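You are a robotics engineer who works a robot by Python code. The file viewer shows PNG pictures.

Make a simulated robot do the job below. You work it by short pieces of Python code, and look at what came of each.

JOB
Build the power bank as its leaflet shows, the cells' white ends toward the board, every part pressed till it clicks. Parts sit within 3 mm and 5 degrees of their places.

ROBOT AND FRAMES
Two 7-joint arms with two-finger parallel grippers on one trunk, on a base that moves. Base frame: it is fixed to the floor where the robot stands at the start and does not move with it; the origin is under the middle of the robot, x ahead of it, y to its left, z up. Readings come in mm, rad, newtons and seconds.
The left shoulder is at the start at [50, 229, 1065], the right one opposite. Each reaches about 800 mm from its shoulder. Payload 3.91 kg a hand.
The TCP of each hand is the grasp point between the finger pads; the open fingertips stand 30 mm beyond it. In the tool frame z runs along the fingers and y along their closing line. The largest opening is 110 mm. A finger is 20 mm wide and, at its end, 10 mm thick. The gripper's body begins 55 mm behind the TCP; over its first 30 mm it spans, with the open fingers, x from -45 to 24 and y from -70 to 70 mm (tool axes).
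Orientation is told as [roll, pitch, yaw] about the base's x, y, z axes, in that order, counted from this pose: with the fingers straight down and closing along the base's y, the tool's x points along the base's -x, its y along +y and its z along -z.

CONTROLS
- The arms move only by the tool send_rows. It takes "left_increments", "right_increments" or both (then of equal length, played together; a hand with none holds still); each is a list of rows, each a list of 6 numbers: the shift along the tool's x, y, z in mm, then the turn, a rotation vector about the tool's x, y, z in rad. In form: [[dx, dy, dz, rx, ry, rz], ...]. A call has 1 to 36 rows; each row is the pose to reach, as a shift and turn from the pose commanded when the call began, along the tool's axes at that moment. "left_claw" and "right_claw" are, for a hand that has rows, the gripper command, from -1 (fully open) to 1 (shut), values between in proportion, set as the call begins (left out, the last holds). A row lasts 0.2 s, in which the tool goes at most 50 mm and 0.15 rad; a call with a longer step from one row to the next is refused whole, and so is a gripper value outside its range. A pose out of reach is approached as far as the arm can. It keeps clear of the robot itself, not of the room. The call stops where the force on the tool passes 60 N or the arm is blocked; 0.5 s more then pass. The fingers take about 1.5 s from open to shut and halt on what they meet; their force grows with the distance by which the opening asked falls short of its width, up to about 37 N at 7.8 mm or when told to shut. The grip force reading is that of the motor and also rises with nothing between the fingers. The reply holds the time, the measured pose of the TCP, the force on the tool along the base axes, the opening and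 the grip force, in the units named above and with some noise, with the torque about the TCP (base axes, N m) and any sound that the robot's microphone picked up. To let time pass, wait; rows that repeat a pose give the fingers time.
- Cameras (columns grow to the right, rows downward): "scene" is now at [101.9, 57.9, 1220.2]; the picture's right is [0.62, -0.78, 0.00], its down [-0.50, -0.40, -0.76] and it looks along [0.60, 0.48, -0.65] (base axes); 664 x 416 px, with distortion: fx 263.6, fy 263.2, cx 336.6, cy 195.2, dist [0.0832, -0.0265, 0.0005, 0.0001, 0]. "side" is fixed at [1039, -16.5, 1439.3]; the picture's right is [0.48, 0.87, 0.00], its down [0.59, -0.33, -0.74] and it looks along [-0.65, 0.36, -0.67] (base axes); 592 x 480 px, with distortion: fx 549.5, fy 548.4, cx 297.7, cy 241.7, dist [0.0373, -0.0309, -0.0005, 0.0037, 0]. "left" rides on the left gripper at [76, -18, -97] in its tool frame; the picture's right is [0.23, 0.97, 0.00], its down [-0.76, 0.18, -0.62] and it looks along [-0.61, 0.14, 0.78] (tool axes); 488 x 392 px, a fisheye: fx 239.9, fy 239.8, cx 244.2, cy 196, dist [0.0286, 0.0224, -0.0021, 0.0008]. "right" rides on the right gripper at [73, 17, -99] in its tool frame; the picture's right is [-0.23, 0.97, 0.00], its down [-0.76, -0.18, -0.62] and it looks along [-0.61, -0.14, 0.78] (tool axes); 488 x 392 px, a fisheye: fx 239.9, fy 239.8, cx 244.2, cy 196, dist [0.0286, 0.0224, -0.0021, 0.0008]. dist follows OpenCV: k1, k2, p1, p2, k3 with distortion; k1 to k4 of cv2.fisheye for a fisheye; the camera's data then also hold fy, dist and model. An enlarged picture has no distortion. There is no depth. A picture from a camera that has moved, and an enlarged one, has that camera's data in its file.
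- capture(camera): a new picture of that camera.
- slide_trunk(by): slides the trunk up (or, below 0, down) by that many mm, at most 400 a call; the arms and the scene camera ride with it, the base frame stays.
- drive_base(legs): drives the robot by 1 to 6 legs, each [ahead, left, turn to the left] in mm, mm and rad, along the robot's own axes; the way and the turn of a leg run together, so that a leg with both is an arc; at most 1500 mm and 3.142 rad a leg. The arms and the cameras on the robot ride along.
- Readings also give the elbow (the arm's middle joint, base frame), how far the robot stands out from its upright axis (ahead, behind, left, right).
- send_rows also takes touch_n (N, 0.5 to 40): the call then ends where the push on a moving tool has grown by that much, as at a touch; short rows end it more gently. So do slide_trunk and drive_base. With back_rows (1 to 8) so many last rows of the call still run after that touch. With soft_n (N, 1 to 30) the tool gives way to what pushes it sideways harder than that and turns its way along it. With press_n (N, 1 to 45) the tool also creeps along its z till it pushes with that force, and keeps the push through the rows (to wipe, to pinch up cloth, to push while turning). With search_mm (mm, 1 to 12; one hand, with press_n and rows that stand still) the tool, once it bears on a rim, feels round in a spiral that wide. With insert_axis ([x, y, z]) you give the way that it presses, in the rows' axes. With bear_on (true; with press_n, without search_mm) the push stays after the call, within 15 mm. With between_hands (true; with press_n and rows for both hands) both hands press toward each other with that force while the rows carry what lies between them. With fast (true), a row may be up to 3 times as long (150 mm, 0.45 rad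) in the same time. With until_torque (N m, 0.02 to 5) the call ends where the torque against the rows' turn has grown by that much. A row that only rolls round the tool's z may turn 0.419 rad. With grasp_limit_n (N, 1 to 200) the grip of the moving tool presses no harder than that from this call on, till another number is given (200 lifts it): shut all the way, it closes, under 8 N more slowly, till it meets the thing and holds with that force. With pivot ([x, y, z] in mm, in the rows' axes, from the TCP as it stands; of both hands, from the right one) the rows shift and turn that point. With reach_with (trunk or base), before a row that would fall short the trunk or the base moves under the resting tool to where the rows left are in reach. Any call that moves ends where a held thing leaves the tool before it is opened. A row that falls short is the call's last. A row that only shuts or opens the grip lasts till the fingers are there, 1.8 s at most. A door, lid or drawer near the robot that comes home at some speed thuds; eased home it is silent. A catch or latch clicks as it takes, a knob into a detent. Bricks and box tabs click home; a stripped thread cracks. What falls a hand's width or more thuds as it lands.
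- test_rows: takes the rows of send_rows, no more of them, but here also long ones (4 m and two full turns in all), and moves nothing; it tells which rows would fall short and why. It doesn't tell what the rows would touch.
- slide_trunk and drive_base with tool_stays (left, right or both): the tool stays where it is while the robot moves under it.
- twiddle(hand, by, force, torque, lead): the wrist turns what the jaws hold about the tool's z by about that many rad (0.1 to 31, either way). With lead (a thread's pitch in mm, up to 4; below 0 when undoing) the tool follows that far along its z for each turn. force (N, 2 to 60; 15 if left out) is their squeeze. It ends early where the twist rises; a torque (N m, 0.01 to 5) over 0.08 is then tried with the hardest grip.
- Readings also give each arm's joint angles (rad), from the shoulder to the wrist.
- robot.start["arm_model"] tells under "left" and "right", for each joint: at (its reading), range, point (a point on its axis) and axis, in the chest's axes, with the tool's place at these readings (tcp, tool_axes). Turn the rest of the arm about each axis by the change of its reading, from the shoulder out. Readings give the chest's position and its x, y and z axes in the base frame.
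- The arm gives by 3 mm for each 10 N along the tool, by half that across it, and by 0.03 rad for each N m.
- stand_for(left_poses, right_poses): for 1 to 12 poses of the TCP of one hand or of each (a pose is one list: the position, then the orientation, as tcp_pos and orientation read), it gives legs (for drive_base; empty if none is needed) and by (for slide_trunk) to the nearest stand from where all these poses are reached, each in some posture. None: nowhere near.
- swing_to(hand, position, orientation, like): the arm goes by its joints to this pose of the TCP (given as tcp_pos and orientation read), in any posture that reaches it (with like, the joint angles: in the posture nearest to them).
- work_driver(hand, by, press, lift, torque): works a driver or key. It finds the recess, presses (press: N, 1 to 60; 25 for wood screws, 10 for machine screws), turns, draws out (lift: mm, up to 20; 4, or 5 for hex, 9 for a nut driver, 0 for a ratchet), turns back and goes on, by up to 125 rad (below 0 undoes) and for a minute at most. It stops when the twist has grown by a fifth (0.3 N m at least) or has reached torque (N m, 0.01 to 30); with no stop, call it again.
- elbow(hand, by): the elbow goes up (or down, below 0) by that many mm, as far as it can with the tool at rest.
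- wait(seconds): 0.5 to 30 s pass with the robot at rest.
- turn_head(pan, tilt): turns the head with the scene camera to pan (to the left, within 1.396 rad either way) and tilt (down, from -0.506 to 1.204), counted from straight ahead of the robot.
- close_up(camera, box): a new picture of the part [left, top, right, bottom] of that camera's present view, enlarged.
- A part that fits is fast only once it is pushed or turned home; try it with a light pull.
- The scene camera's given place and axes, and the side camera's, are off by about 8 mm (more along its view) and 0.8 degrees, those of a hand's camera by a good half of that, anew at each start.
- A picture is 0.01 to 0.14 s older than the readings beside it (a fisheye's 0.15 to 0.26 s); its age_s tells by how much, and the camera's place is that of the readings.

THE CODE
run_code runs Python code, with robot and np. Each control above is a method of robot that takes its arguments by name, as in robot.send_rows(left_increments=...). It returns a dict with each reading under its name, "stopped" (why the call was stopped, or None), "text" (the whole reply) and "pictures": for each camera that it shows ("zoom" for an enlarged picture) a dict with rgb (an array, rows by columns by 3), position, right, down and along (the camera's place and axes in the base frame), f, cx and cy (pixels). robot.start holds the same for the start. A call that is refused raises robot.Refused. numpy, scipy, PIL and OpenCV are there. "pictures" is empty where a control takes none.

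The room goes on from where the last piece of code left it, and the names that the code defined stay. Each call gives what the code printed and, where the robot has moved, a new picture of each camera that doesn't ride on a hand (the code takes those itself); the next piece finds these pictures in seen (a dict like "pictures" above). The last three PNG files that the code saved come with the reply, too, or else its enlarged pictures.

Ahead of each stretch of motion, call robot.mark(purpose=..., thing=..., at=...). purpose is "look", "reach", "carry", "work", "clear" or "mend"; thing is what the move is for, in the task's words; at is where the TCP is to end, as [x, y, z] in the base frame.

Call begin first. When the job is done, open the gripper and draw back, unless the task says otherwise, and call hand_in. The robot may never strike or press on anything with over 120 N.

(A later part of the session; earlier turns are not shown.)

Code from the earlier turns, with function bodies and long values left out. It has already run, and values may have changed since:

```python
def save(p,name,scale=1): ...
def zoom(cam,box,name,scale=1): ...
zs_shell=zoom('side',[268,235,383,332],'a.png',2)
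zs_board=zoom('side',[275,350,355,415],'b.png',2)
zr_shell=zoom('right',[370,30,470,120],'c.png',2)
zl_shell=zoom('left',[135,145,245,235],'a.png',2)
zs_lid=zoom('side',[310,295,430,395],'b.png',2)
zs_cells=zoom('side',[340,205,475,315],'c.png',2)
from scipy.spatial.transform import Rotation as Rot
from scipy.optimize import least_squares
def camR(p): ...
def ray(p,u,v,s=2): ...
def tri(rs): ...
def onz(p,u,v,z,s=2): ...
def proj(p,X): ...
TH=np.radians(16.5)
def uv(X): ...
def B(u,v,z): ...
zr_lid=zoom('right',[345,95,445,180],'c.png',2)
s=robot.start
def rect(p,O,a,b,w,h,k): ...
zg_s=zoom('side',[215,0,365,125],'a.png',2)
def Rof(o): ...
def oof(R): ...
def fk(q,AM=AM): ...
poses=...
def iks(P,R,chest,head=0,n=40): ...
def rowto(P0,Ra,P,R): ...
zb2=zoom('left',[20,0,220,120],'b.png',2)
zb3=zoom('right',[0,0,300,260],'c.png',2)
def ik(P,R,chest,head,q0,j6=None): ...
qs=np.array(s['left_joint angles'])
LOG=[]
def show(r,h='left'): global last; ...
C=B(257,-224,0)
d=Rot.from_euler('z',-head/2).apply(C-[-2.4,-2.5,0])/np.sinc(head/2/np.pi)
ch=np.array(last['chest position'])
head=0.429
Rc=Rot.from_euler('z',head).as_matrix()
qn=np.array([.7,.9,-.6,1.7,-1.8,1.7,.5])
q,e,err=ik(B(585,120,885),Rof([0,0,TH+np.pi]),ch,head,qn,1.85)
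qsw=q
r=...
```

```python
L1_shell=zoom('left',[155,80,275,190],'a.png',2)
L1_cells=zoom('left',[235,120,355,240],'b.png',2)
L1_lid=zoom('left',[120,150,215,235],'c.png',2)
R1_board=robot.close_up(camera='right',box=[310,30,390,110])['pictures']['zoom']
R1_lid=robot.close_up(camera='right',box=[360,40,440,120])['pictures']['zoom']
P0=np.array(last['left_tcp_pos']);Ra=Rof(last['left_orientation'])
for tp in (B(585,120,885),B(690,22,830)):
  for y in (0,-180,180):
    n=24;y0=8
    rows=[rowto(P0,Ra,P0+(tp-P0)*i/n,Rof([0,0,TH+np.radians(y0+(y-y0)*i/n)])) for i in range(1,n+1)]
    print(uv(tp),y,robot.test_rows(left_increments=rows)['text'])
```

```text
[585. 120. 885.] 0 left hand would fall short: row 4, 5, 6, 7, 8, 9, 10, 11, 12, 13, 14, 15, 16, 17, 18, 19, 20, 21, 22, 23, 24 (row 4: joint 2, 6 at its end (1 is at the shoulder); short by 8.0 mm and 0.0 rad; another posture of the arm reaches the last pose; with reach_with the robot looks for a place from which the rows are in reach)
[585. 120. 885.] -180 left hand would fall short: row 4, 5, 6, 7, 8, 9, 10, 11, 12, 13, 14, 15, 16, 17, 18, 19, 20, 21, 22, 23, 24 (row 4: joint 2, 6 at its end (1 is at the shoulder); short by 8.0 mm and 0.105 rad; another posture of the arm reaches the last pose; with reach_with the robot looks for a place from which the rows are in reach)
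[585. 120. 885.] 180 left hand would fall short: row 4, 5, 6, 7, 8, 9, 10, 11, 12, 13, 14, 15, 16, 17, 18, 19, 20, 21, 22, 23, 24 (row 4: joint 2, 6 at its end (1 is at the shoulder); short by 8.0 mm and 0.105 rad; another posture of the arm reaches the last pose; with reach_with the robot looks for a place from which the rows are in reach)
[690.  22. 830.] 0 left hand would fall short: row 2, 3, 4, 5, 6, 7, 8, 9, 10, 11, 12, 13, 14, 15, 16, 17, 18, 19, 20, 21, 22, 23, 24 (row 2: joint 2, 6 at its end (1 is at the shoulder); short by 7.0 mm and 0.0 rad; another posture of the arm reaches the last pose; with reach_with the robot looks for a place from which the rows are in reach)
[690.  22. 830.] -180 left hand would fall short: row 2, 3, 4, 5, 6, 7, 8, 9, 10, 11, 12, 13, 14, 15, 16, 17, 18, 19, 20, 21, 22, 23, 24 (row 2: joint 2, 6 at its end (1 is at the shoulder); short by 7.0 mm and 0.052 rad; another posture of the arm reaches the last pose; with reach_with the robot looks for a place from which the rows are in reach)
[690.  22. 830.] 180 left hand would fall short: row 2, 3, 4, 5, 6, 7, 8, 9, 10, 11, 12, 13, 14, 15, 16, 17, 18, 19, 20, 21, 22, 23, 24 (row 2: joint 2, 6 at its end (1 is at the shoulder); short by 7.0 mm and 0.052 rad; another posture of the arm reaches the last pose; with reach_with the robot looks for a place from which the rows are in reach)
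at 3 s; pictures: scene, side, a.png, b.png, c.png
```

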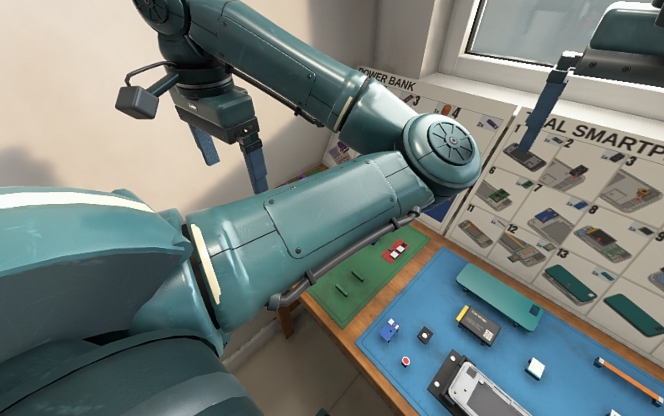

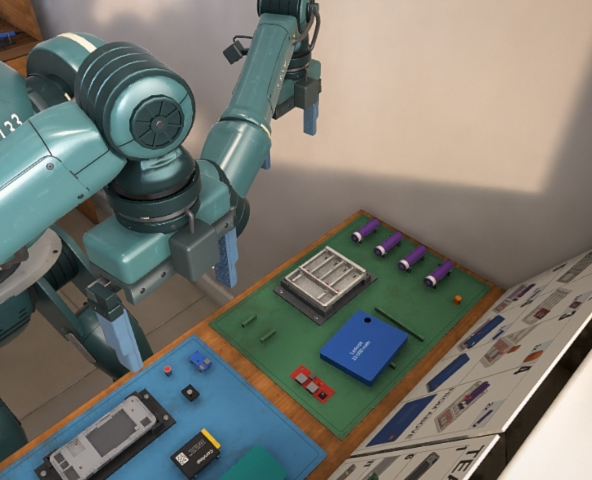

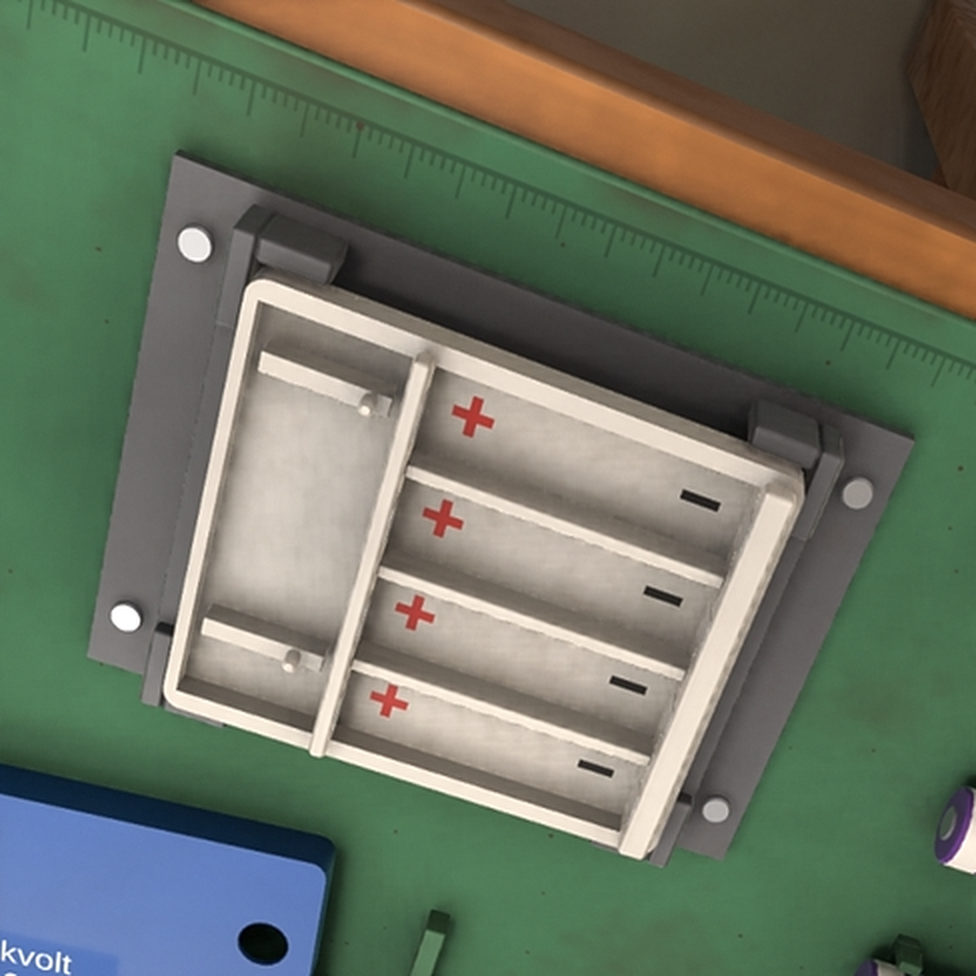

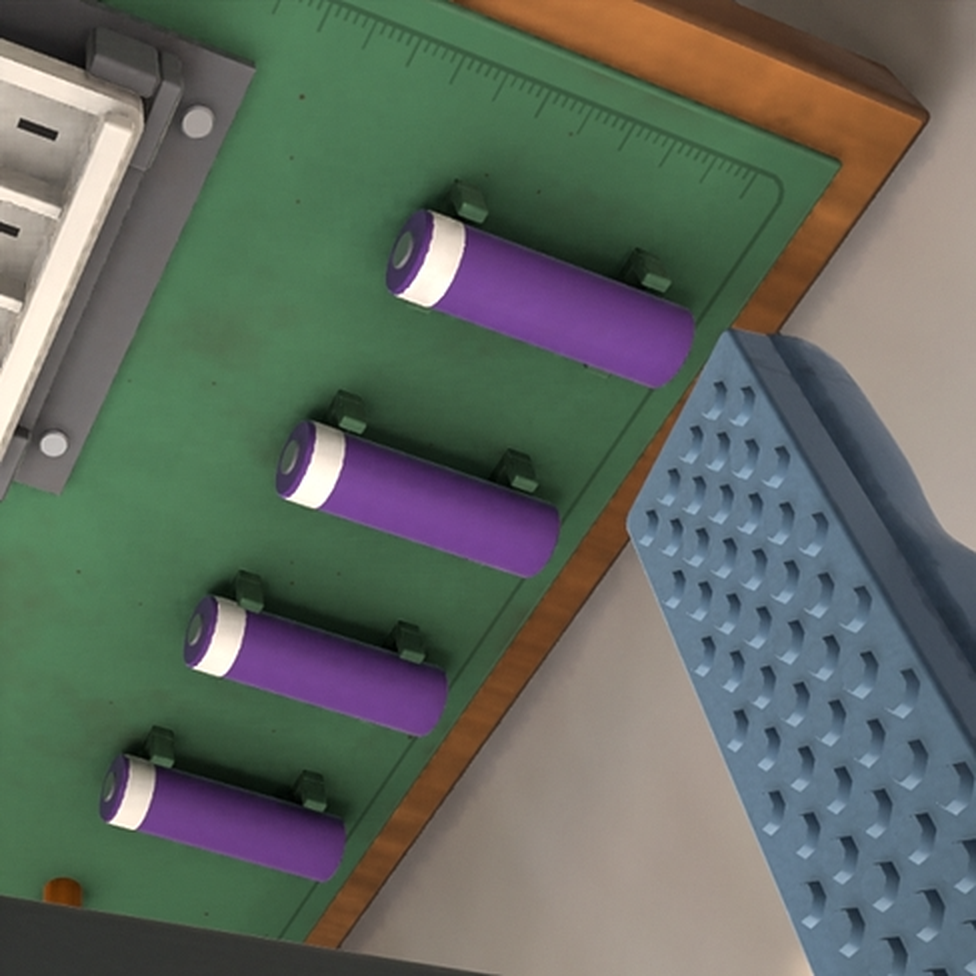

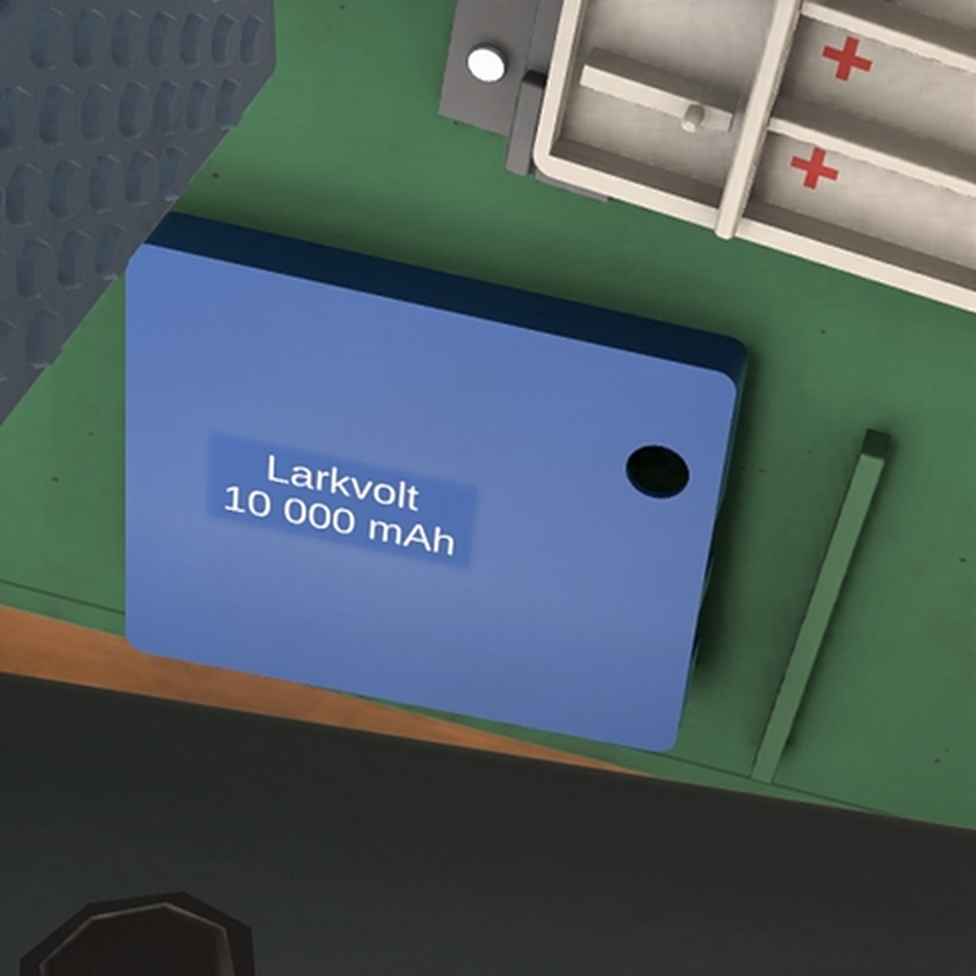

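```python
POSE={'L0':(np.array(s['left_tcp_pos']),Rof(s['left_orientation'])),'L1':(P0,Ra)}
fl=lambda a:[float(x) for x in a]
tp=B(590,120,885)
robot.mark(purpose='reach',thing='board',at=fl(tp))
try:
    r=robot.swing_to(hand='left',position=fl(tp),orientation=[0,0,float(TH-np.pi)],like=fl(qsw));print(r['text']);show(r)
except robot.Refused as e: print('refused',e)
save(robot.capture(camera='left')['pictures']['left'],'a.png',2)
```

```text
clock: 7.2
left_tcp_pos: [531.4, 282.4, 884.3]
left_orientation: [0.002, -0.002, -2.85]
left_force: [-0.5, -0.3, -0.2]
left_moment: [0.01, 0.02, 0.0]
left_finger_gap: 110.1
left_finger_force: 0.2
left_joint angles: [0.932, 1.117, -0.787, 2.117, -1.7, 1.871, 0.737]
left_elbow: [262.9, 389.8, 989.1]
right_tcp_pos: [716.8, 49.7, 1083.3]
right_orientation: [0.0, 0.0, 0.431]
right_force: [-0.9, 0.4, -0.1]
right_moment: [-0.04, -0.02, 0.03]
right_finger_gap: 109.9
right_finger_force: 0.1
right_joint angles: [1.857, 0.14, -1.278, 1.321, -1.361, 1.955, -1.878]
right_elbow: [731.4, -230.2, 1157.7]
trunk travel left (down, up): [-285.0, 218.0]
robot x, y, heading: [312.3, -141.0, 0.43]
stands out: [493.0, 295.0, 573.0, 320.0]
chest position: [310.9, -141.0, 1066.2]
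chest axes: [[0.9093, 0.4161, 0.0], [-0.4161, 0.9093, 0.0], [0.0, 0.0, 1.0]]
head pan, tilt: [0.674, 0.702]
t 7.2 stop None | tcp [589.72 119.84 884.3 ] o [   0.11   -0.11 -179.79] F [-0.56 -0.15 -0.2 ] M [0.01, 0.02, 0.0] gap 110.1 0.2
   q [0.932, 1.117, -0.787, 2.117, -1.7, 1.871, 0.737] elbow [362.78 299.08 989.1 ] chest [310.9, -141.0, 1066.2]
at 7 s; pictures: scene, side, a.png
```

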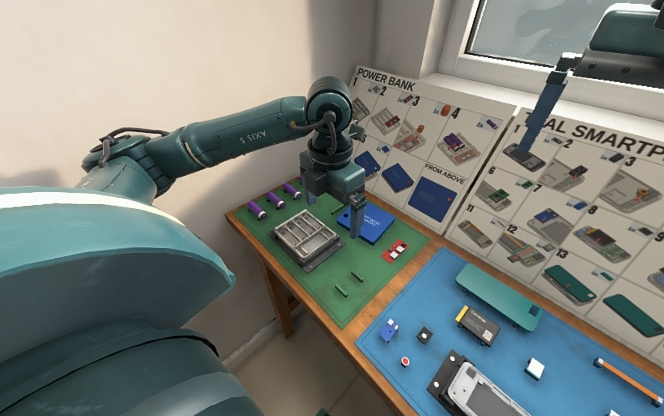

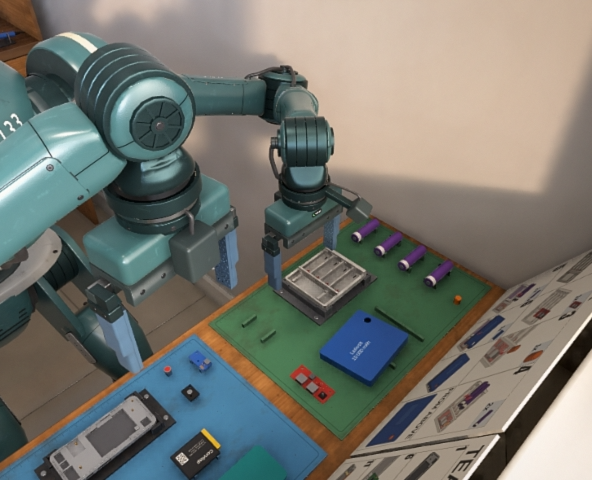

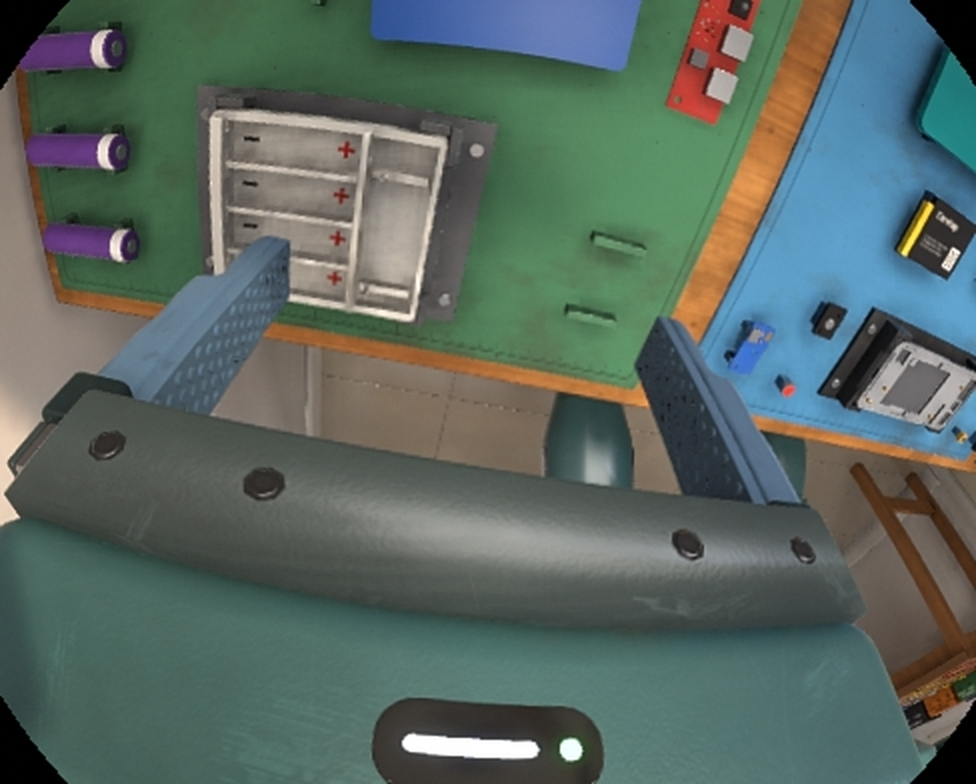

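```python
POSE['L2']=(np.array(last['left_tcp_pos']),Rof(last['left_orientation']))
L2_shell=zoom('left',[95,30,250,175],'a.png',2)
L2_bay=zoom('left',[155,55,255,165],'b.png',2)
L2_board=zoom('left',[322,0,392,70],'c.png',2)
```

```text
at 7 s; pictures: a.png, b.png, c.png
```

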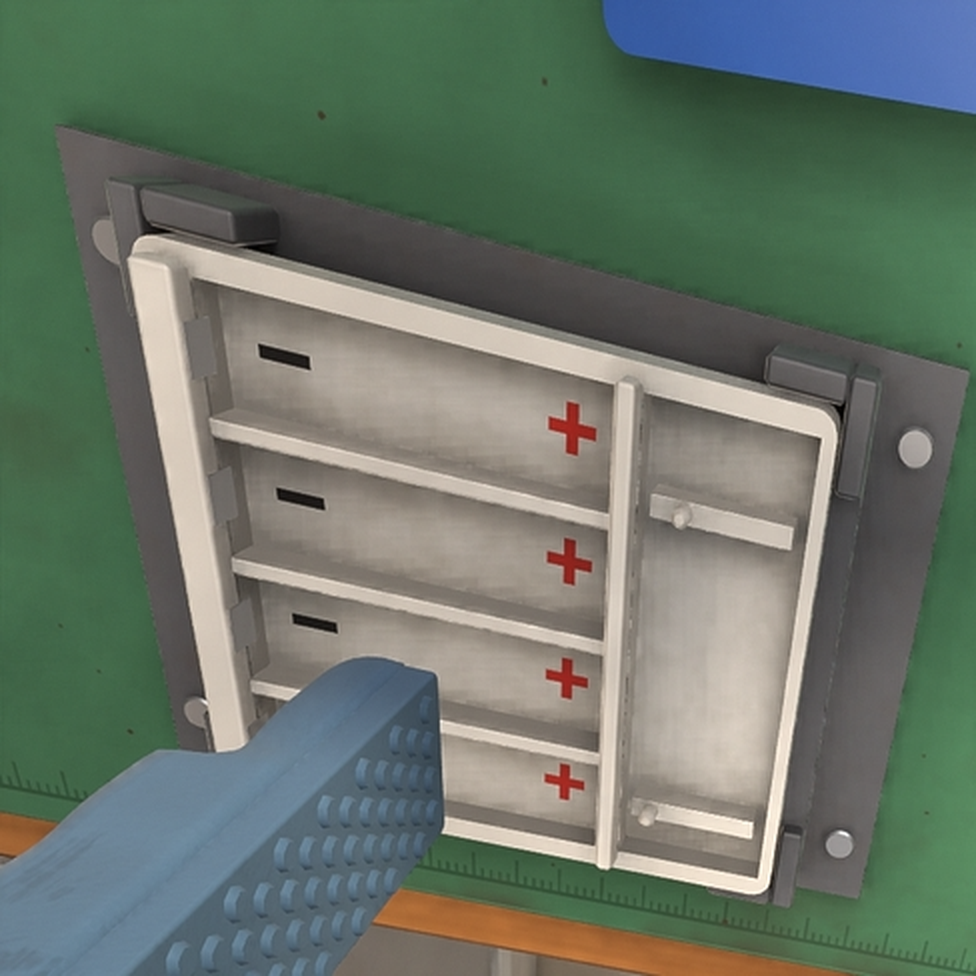

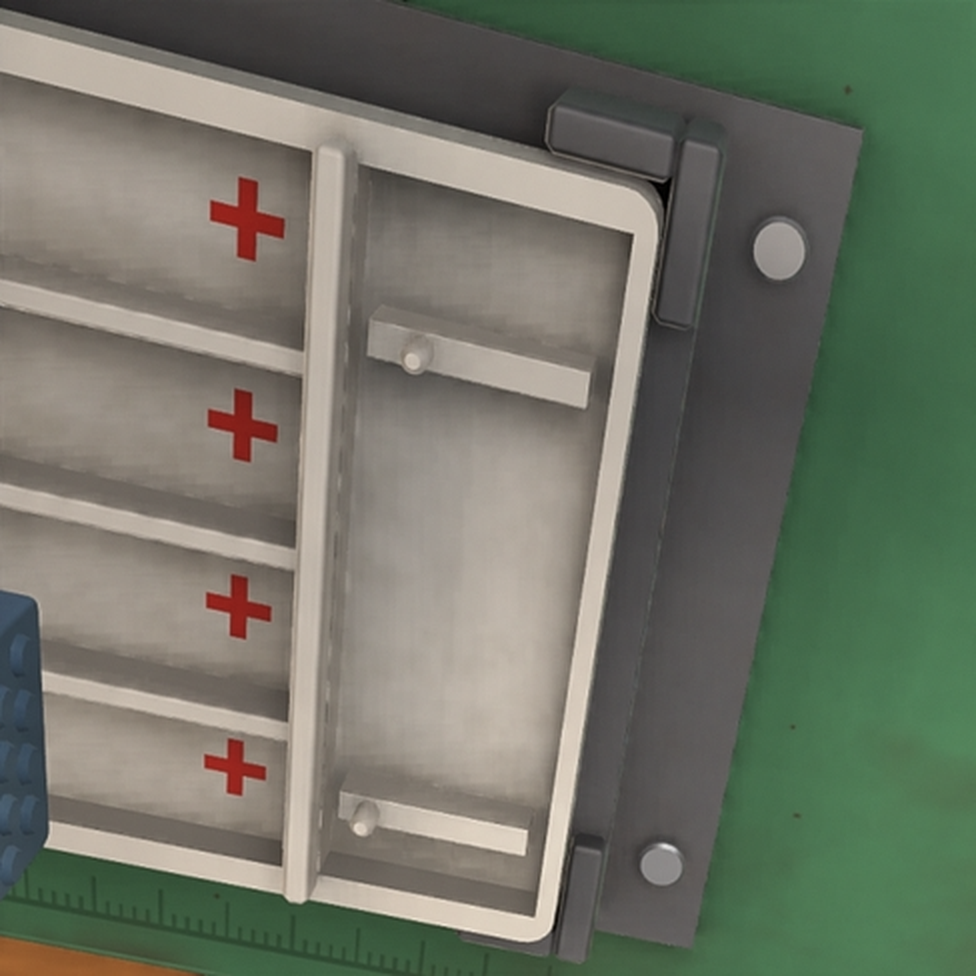

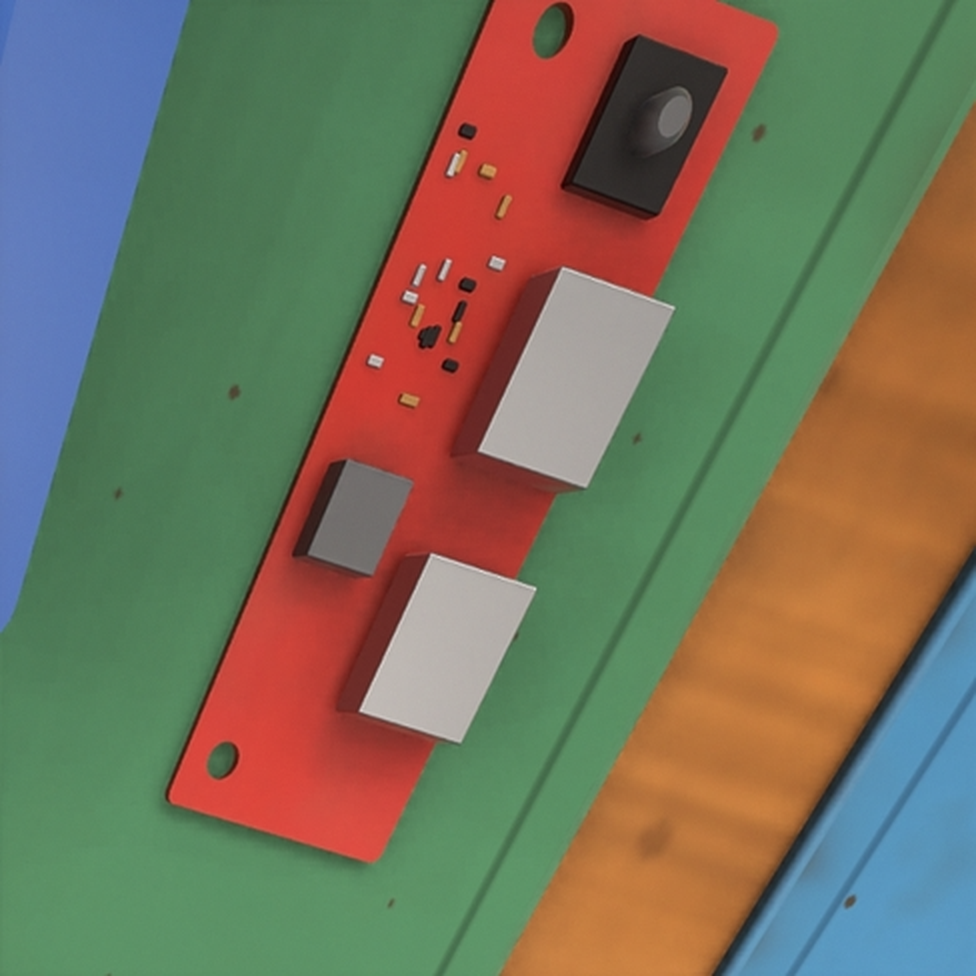

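```python
C2_shell=zoom('scene',[255,190,385,280],'a.png',2)
C2_board=zoom('scene',[325,195,435,270],'b.png',2)
S2_f=zoom('side',[255,215,365,305],'c.png',2)
```

```text
at 7 s; pictures: a.png, b.png, c.png
```

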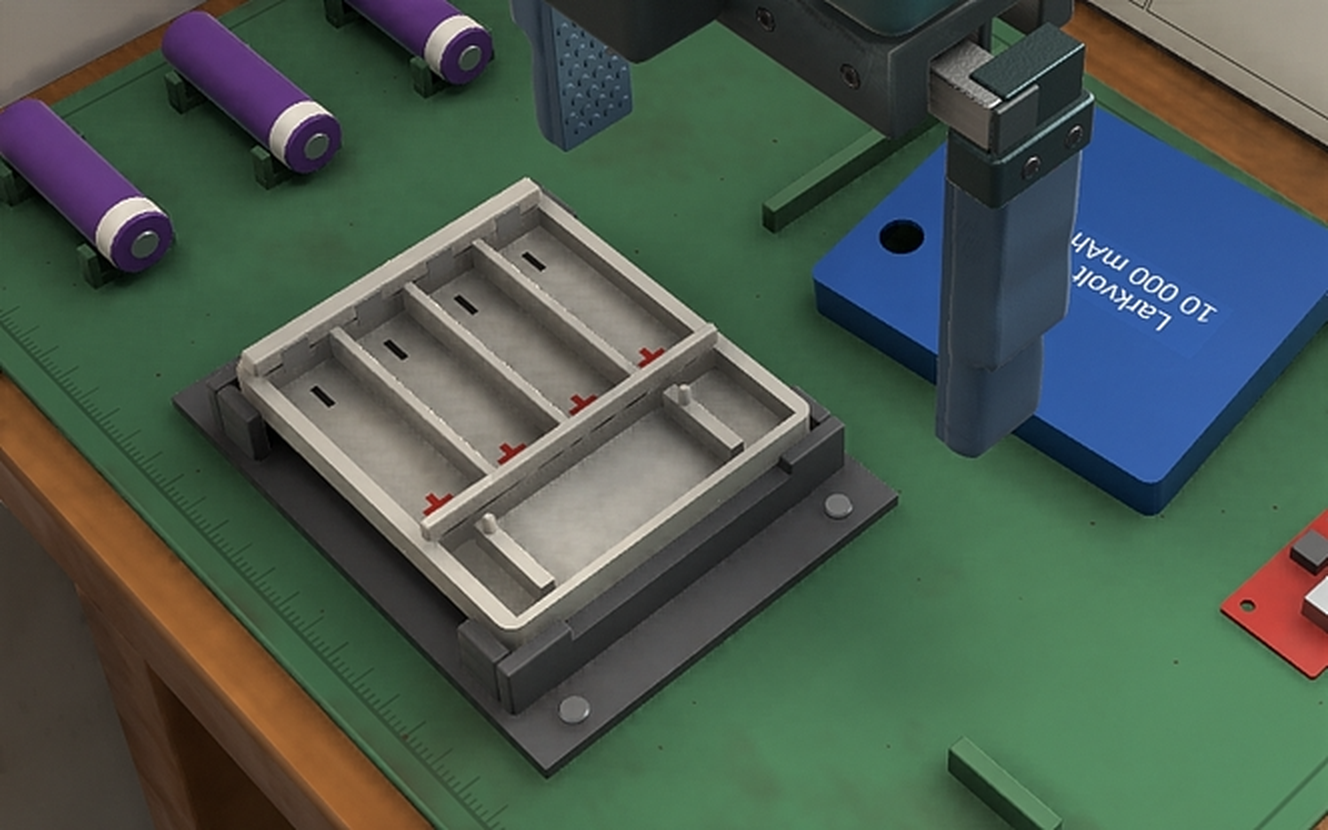

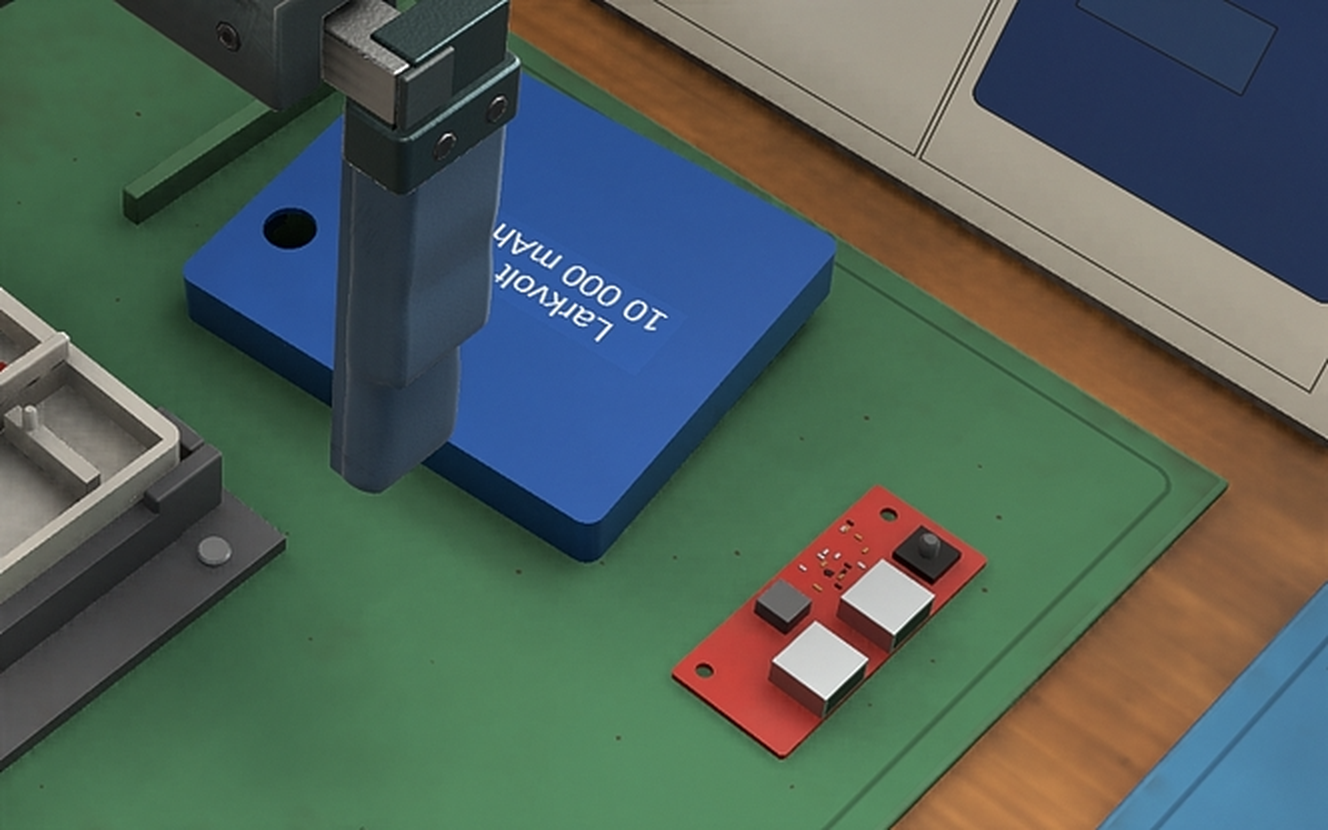

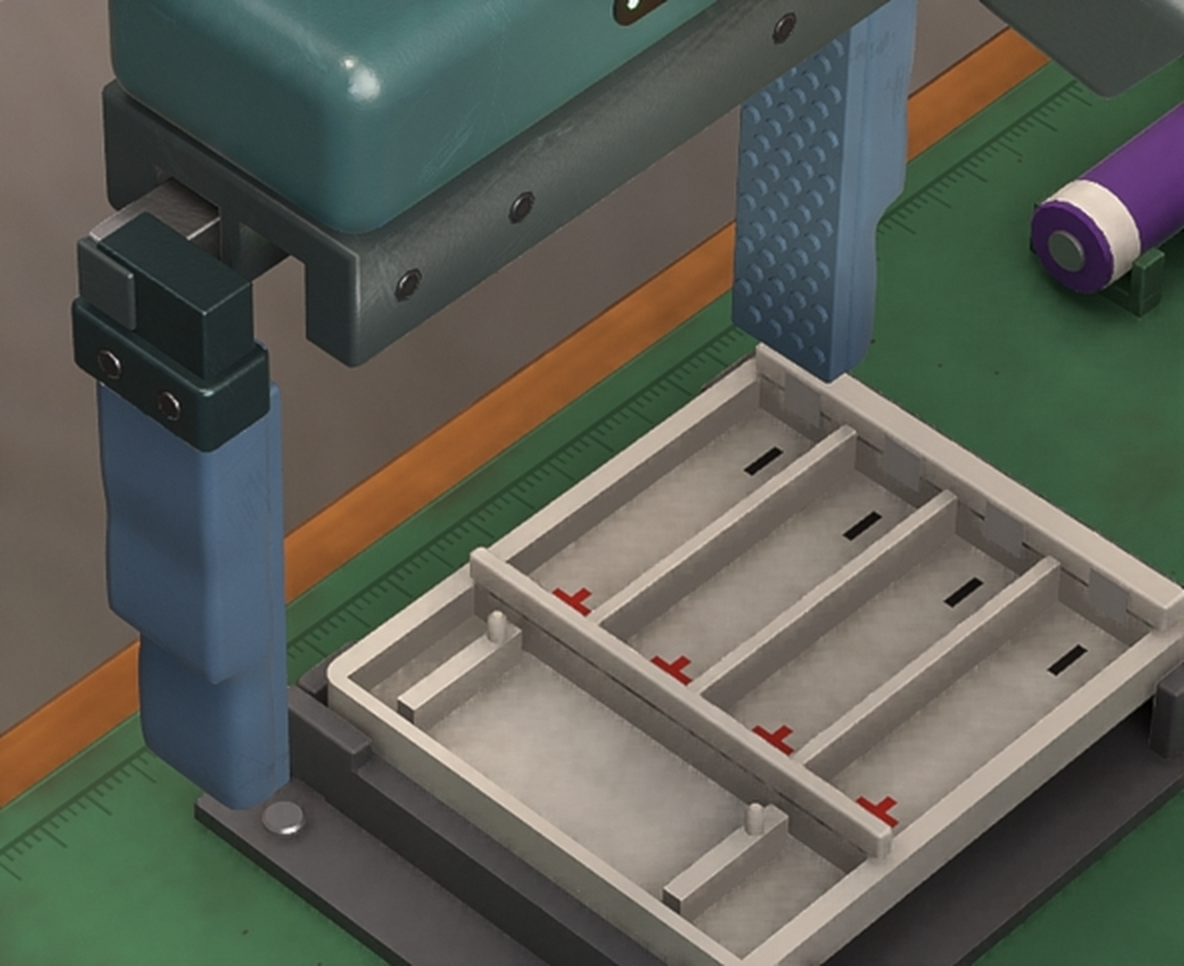

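```python
L2_f1=zoom('left',[95,100,175,180],'a.png',2)
L2_f2=zoom('left',[300,145,380,225],'b.png',2)
C2_cells=zoom('scene',[215,160,335,240],'c.png',2)
```

```text
at 7 s; pictures: a.png, b.png, c.png
```

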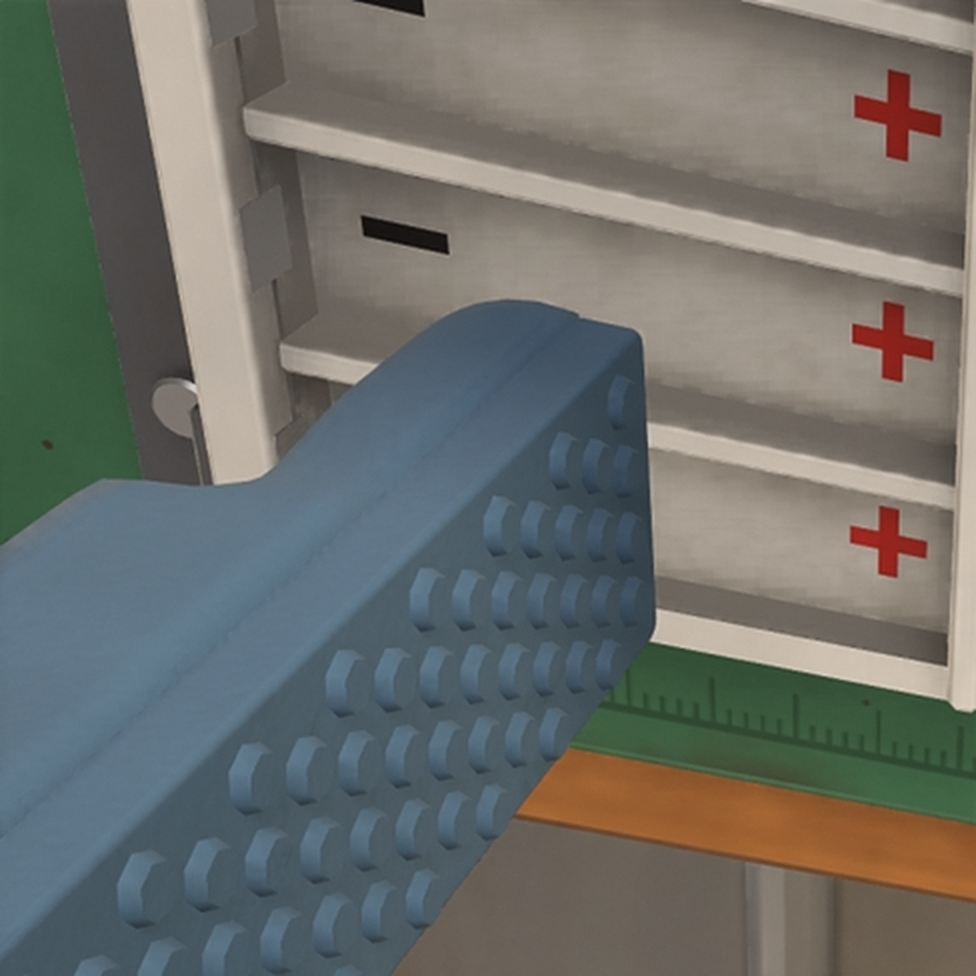

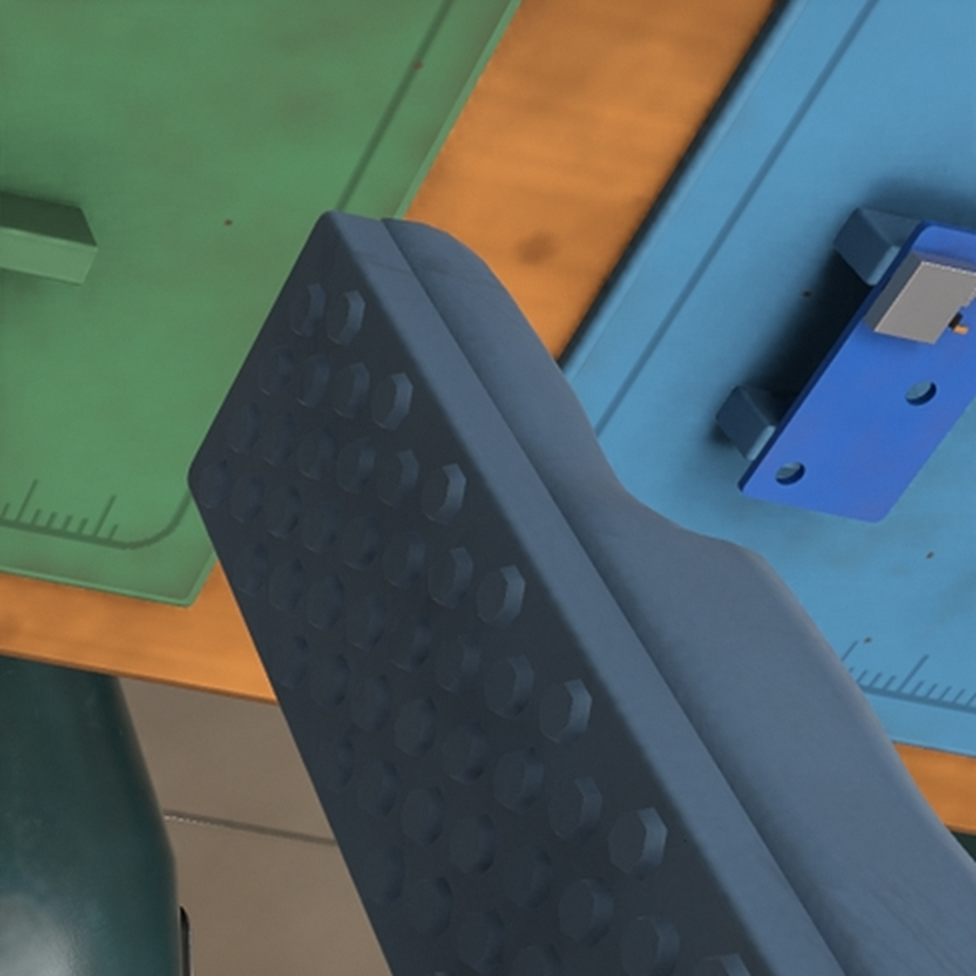

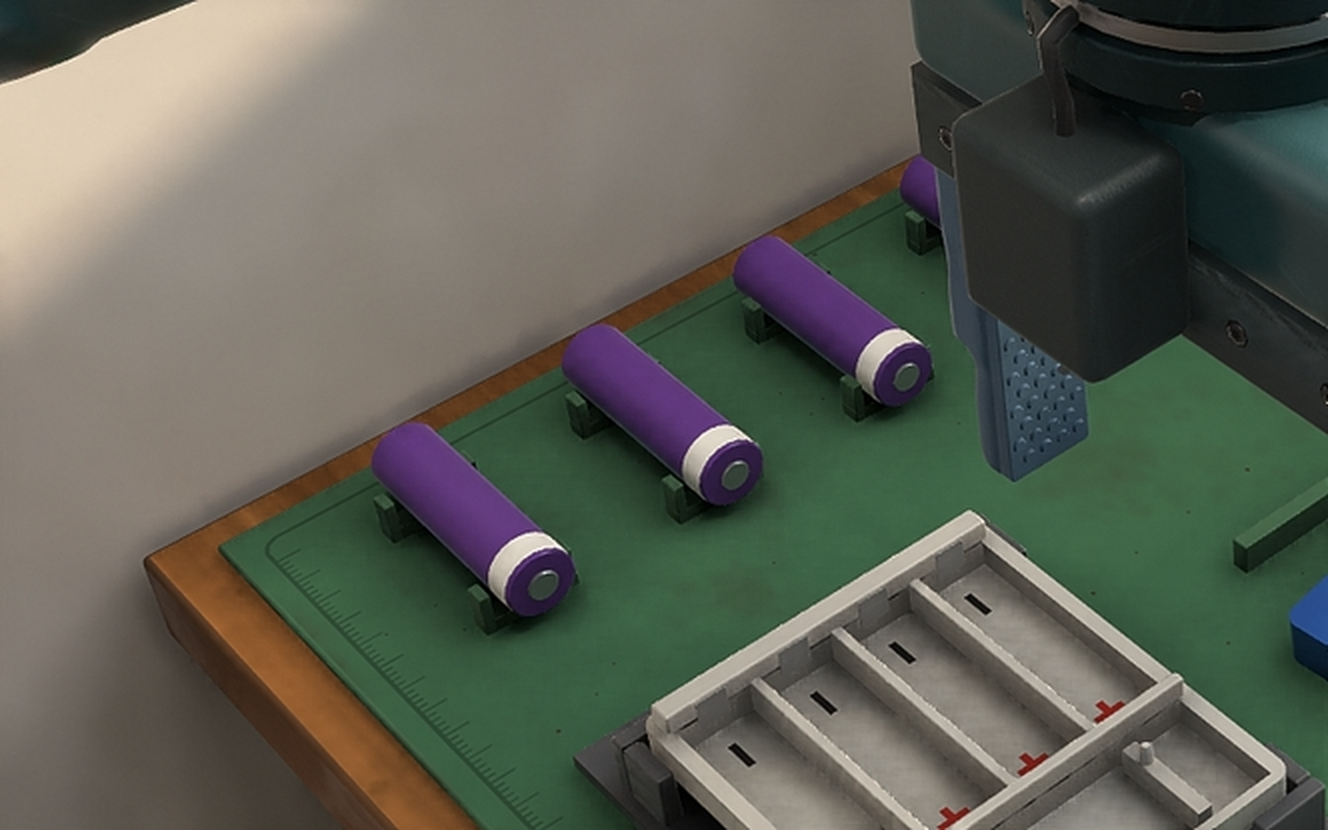

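```python
for k,z in (('L0',zl_shell),('L1',L1_shell),('L2',L2_shell)):
    P,R=POSE[k];print(k,R.T@(z['position']-P),(R.T@camR(z)).round(4).tolist())
VIEWS={}  # name -> (pic, camera, pose key)
def reg(cam,key,**kw):
    for n,p in kw.items(): VIEWS[n]=(p,cam,key)
reg('side',None,zs_shell=zs_shell,zs_board=zs_board,zs_lid=zs_lid,zs_cells=zs_cells,S2_f=S2_f,zg_s=zg_s)
reg('left','L0',zl_shell=zl_shell);reg('left','L1',L1_shell=L1_shell,L1_cells=L1_cells,L1_lid=L1_lid)
reg('left','L2',L2_shell=L2_shell,L2_bay=L2_bay,L2_board=L2_board,L2_f1=L2_f1,L2_f2=L2_f2)
reg('scene','C2',C2_shell=C2_shell,C2_board=C2_board,C2_cells=C2_cells)
reg('right','R0',zr_shell=zr_shell,zr_lid=zr_lid);reg('right','R1',R1_board=R1_board,R1_lid=R1_lid)
OBS={
'zs_shell':dict(screwA=(153,559),screwB=(502,818),pinA=(351,371),pinB=(591,549),plateA=(70,547),plateB=(537,894),plateC=(1107,423),m1=(598,229),m2=(689,289),m3=(784,350),m4=(880,413),p1=(421,359),p2=(513,422),p3=(607,488),p4=(703,553),lidhole=(1008,846),inA=(212,429),inB=(580,693),ribA=(273,462),ribB=(521,637)),
'zr_shell':dict(screwA=(145,577),screwB=(165,787),plateA=(117,546),m1=(526,414),m2=(519,488),m3=(513,557),m4=(507,622),lidhole=(315,885),cap=(715,863),c1=(841,237),c2=(794,440),c3=(757,604),c4=(723,752)),
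'zl_shell':dict(screwD=(803,375),screwC=(843,667),screwB=(273,691),plateA=(118,348),plateD=(830,311),plateC=(877,702),m1=(654,447),m2=(671,531),m3=(686,609),m4=(701,683),p1=(432,458),p2=(456,542),p3=(478,620),p4=(498,693)),
'L1_shell':dict(screwA=(194,245),screwB=(125,617),screwD=(858,493),screwC=(716,810),plateA=(176,155),plateD=(915,440),plateB=(87,657),plateC=(723,859),m1=(700,501),m2=(663,596),m3=(628,685),m4=(595,768),p1=(473,416),p2=(443,518),p3=(415,612),p4=(389,700),pinA=(366,409),pinB=(290,665),lidhole=(263,943),inA=(260,301),inB=(180,688)),
'L1_cells':dict(screwD=(198,122),screwC=(53,444),c1=(402,250),c2=(288,458),c3=(194,634),c4=(108,790),matD=(840,162)),
'L1_lid':dict(lidhole=(658,472),screwB=(486,64),p3=(846,59),p4=(814,168)),
'L2_shell':dict(m4=(284,356),m3=(300,499),m2=(315,623),p4=(572,428),p3=(569,561),p2=(567,678),p1=(564,782),screwB=(915,449),screwA=(839,844),plateC=(56,127),plateB=(969,371),plateA=(860,898)),
'L2_bay':dict(p4=(247,219),p3=(243,426),p2=(238,607),p1=(235,767),screwB=(779,251),screwA=(661,865),pinB=(412,360),pinA=(361,826),inB=(634,235),inA=(535,917),ribA=(528,829),ribB=(591,372)),
'L2_board':dict(h1=(222,760),h2=(552,29),stem=(674,113),u2a=(562,267),u2b=(675,306),u2c=(586,489),u2d=(478,452),u1a=(431,554),u1b=(537,587),u1c=(461,743),u1d=(359,711),ia=(346,459),ib=(412,478),ic=(371,576),id=(307,557),spot1=(234,392),spot2=(759,132),spot3=(118,493)),
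'zs_board':dict(h1=(406,271),h2=(814,629),stem=(705,645),u2a=(648,551),u2b=(558,632),u2c=(457,550),u2d=(548,470),u1a=(487,420),u1b=(396,498),u1c=(299,417),u1d=(388,338),ia=(605,390),ib=(551,434),ic=(495,391),id=(549,344),spot1=(706,363),spot2=(640,790),spot3=(687,257)),
'C2_board':dict(h1=(704,670),h2=(889,514),stem=(929,539),u2a=(883,559),u2b=(935,594),u2c=(892,632),u2d=(838,597),u1a=(816,620),u1b=(868,658),u1c=(824,698),u1d=(771,660),lidhole=(290,228),screwB=(214,550),plateB=(287,538),spot1=(737,552),spot2=(984,590),spot3=(675,557)),
'C2_shell':dict(screwA=(574,709),screwB=(839,505),plateA=(546,770),plateB=(899,494),plateD=(172,399),m1=(322,396),m2=(396,350),m3=(465,305),m4=(534,261),pinA=(489,516),pinB=(684,386),lidhole=(901,236),c1=(146,245),c2=(316,148),c3=(471,58),inA=(513,616),inB=(796,412)),
'C2_cells':dict(c1=(544,585),c2=(735,475),c3=(907,377),m1=(742,755),m2=(823,703),m3=(902,652),m4=(978,604),matD=(218,548),plateD=(574,758)),
'zs_cells':dict(cap=(1031,812),c1=(130,293),c2=(332,415),c3=(540,542),c4=(772,684),matD=(204,76)),
'zs_lid':dict(lidhole=(569,243)),
}
# tool-fixed points: (view,posekey,name,px)
TOBS=[('L2_f1','L2','fpm',(641,331)),('L2_f1','L2','fmm',(656,634)),('L2_f2','L2','fpp',(326,209)),('L2_f2','L2','fmp',(186,478)),
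('S2_f','L2','fpm',(830,384)),('S2_f','L2','fmm',(732,322)),('S2_f','L2','fpp',(290,782)),('C2_cells','L2','fmm',(1013,483)),('C2_cells','L2','fpm',(1089,437)),('C2_board','L2','fmp',(330,468)),
('zg_s','L0','fmp',(806,784)),('zg_s','L0','fpp',(763,748)),('zg_s','L0','fmm',(372,903))]
TP0=dict(fpm=[10,-55.3,30],fmm=[-10,-55.3,30],fpp=[10,55.3,30],fmp=[-10,55.3,30])
def corr(p,cam,key,PAR):
    R=camR(p);o=np.array(p['position'],float);m=PAR[cam]
    o=o+R@m[:3];R=R@Rot.from_rotvec(m[3:]/1000).as_matrix()
    if key in PAR:
        e=PAR[key];c=POSE[key][0] if key in POSE else o
        Q=Rot.from_rotvec(e[3:]/1000).as_matrix();o=c+Q@(o-c)+e[:3];R=Q@R
    return o,R
def px(p,o,R,X,s=2):
    c=(np.asarray(X)-o)@R;return (np.stack([p['cx']+p['f']*c[...,0]/c[...,2],p['cy']+p['f']*c[...,1]/c[...,2]],-1)+OFF)*s-0.5
OFF=0.5
def BA(verbose=True):
    global PAR,PT,TP
    cams=['side','scene','left','right'];keys=sorted({VIEWS[v][2] for v in OBS if VIEWS[v][2]})
    cnt={}
    for v,d in OBS.items():
        for n,xy in d.items(): cnt.setdefault(n,[]).append((v,xy))
    names=[n for n in cnt if len({VIEWS[v][1:] for v,_ in cnt[n]})>1]
    x0=np.r_[np.zeros(6*(len(cams)+len(keys))),np.concatenate([tri([ray(VIEWS[v][0],*xy) for v,xy in cnt[n]])[0] for n in names]),np.concatenate(list(TP0.values()))]
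    def un(x):
        n=len(cams)+len(keys);PAR=dict(zip(cams+keys,x[:6*n].reshape(-1,6)));Y=x[6*n:].reshape(-1,3)
        return PAR,dict(zip(names,Y)),dict(zip(TP0,Y[len(names):]))
    def f(x,lab=None):
        PAR,PT,TP=un(x);res=[]
        for v,d in OBS.items():
            p,cam,key=VIEWS[v];o,R=corr(p,cam,key,PAR);ns=[n for n in d if n in PT]
            if not ns: continue
            e=px(p,o,R,np.array([PT[n] for n in ns]))-np.array([d[n] for n in ns]);res.append(e.ravel())
            if lab is not None: lab+=[(v,n,ee) for n,ee in zip(ns,e)]
        for v,k,n,xy in TOBS:
            p,cam,key=VIEWS[v];o,R=corr(p,cam,key,PAR);P,Rt=POSE[k];e=PAR[k]
            X=P+e[:3]+Rot.from_rotvec(e[3:]/1000).apply(Rt@TP[n]);ee=px(p,o,R,X)-xy;res.append(ee/2)
            if lab is not None: lab.append((v,n,ee))
        for c in cams: res.append(PAR[c]/(np.array([8,8,10,14,14,14]) if c in('side','scene') else np.array([4,4,5,8,8,8])))
        for k in keys: res.append(PAR[k]/np.array([.4,.4,.4,1.5,1.5,1.5]))
        for n in TP0: res.append((TP[n]-TP0[n])/0.4)
        return np.concatenate(res)
    sol=least_squares(f,x0,loss='soft_l1',f_scale=2,max_nfev=40);PAR,PT,TP=un(sol.x);lab=[];f(sol.x,lab)
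    print('cost',sol.cost,'rms',np.sqrt(np.mean([e@e for _,_,e in lab])),[(v,n,e.round(1).tolist()) for v,n,e in lab if e@e>9])
    if verbose:
        for k in PAR: print(k,PAR[k])
        for n in PT: print(n,uv(PT[n]))
        print(TP)
OFF=0.0;BA(False)
OFF=0.5;BA()
```

```text
L0 [ 76.33 -16.34 -96.28] [[0.2253, -0.762, -0.6071], [0.9743, 0.176, 0.1407], [-0.0003, -0.6231, 0.7821]]
L1 [ 75.99 -16.33 -97.48] [[0.2265, -0.7626, -0.6059], [0.974, 0.1771, 0.1412], [-0.0004, -0.6222, 0.7829]]
L2 [ 77.1  -17.64 -96.89] [[0.2254, -0.7633, -0.6054], [0.9743, 0.1758, 0.1411], [-0.0013, -0.6216, 0.7833]]
cost 102.13823145391758 rms 1.0376340112456865 [('C2_board', 'u2c', [1.2, 2.8]), ('C2_shell', 'inA', [3.2, 0.2])]
cost 102.61382428855313 rms 1.0377794786509869 [('C2_shell', 'inA', [3.2, 0.2])]
side [ 1.66 -0.25 -8.36 -1.    6.87 -3.96]
scene [-5.55  1.51  8.3  -1.39  2.81  8.98]
left [ 4.62  9.75  9.57  5.27 -5.52 -1.12]
right [ 3.49 -0.31 -0.4  -9.77 -5.41 -0.71]
C2 [-0.01  0.01 -0.01  0.01  0.06 -0.09]
L0 [-0.14  0.01 -0.25  1.14 -0.2   0.26]
L1 [ 0.35 -0.32 -0.09 -1.37  0.54  0.14]
L2 [-0.19  0.25  0.36  0.49  0.72 -0.65]
R0 [ 0.    0.03  0.   -0.22 -0.25 -0.09]
screwA [532.57 127.28 748.41]
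screwB [614.87 127.26 748.79]
pinA [541.81 166.53 772.58]
pinB [599.45 164.67 773.  ]
plateA [518.85 120.5  746.24]
plateB [628.84 120.51 746.88]
plateC [628.29 270.52 746.76]
m1 [540.43 232.22 761.14]
m2 [562.46 232.23 761.18]
m3 [584.52 232.31 761.34]
m4 [606.7  232.29 761.43]
p1 [540.48 185.49 761.15]
p2 [562.61 185.51 761.34]
p3 [584.71 185.47 761.36]
p4 [606.74 185.51 761.48]
lidhole [682.99 173.55 759.73]
inA [531.   143.36 767.79]
inB [616.14 143.38 767.74]
ribA [543.28 145.84 766.64]
ribB [601.36 145.76 767.72]
cap [757.77 320.47 756.06]
c1 [539.37 312.54 756.76]
c2 [594.02 312.43 757.11]
c3 [647.47 312.49 757.46]
c4 [703.67 312.44 757.64]
screwD [531.75 263.47 749.92]
screwC [614.71 263.5  748.84]
plateD [518.62 270.36 746.35]
matD [494.   393.88 742.91]
h1 [665.3   42.06 744.62]
h2 [723.04  40.2  744.86]
stem [719.15  28.24 751.13]
u2a [707.92  32.   751.04]
u2b [707.99  19.34 751.04]
u2c [694.3   19.22 750.71]
u2d [694.31  31.98 750.74]
u1a [686.11  31.9  750.79]
u1b [686.13  19.2  750.81]
u1c [672.5   19.18 750.65]
u1d [672.45  31.92 750.79]
ia [691.11  43.93 748.51]
ib [691.16  36.36 748.84]
ic [683.33  36.12 748.46]
id [683.26  43.79 748.56]
spot1 [693.94  56.18 743.29]
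spot2 [722.22  15.85 743.19]
spot3 [683.95  64.22 743.28]
{'fpm': array([  9.88, -55.95,  29.9 ]), 'fmm': array([ -9.84, -56.04,  30.14]), 'fpp': array([ 9.75, 55.42, 29.83]), 'fmp': array([-9.87, 55.51, 30.13])}
at 7 s; pictures: none, as the robot has not moved
```

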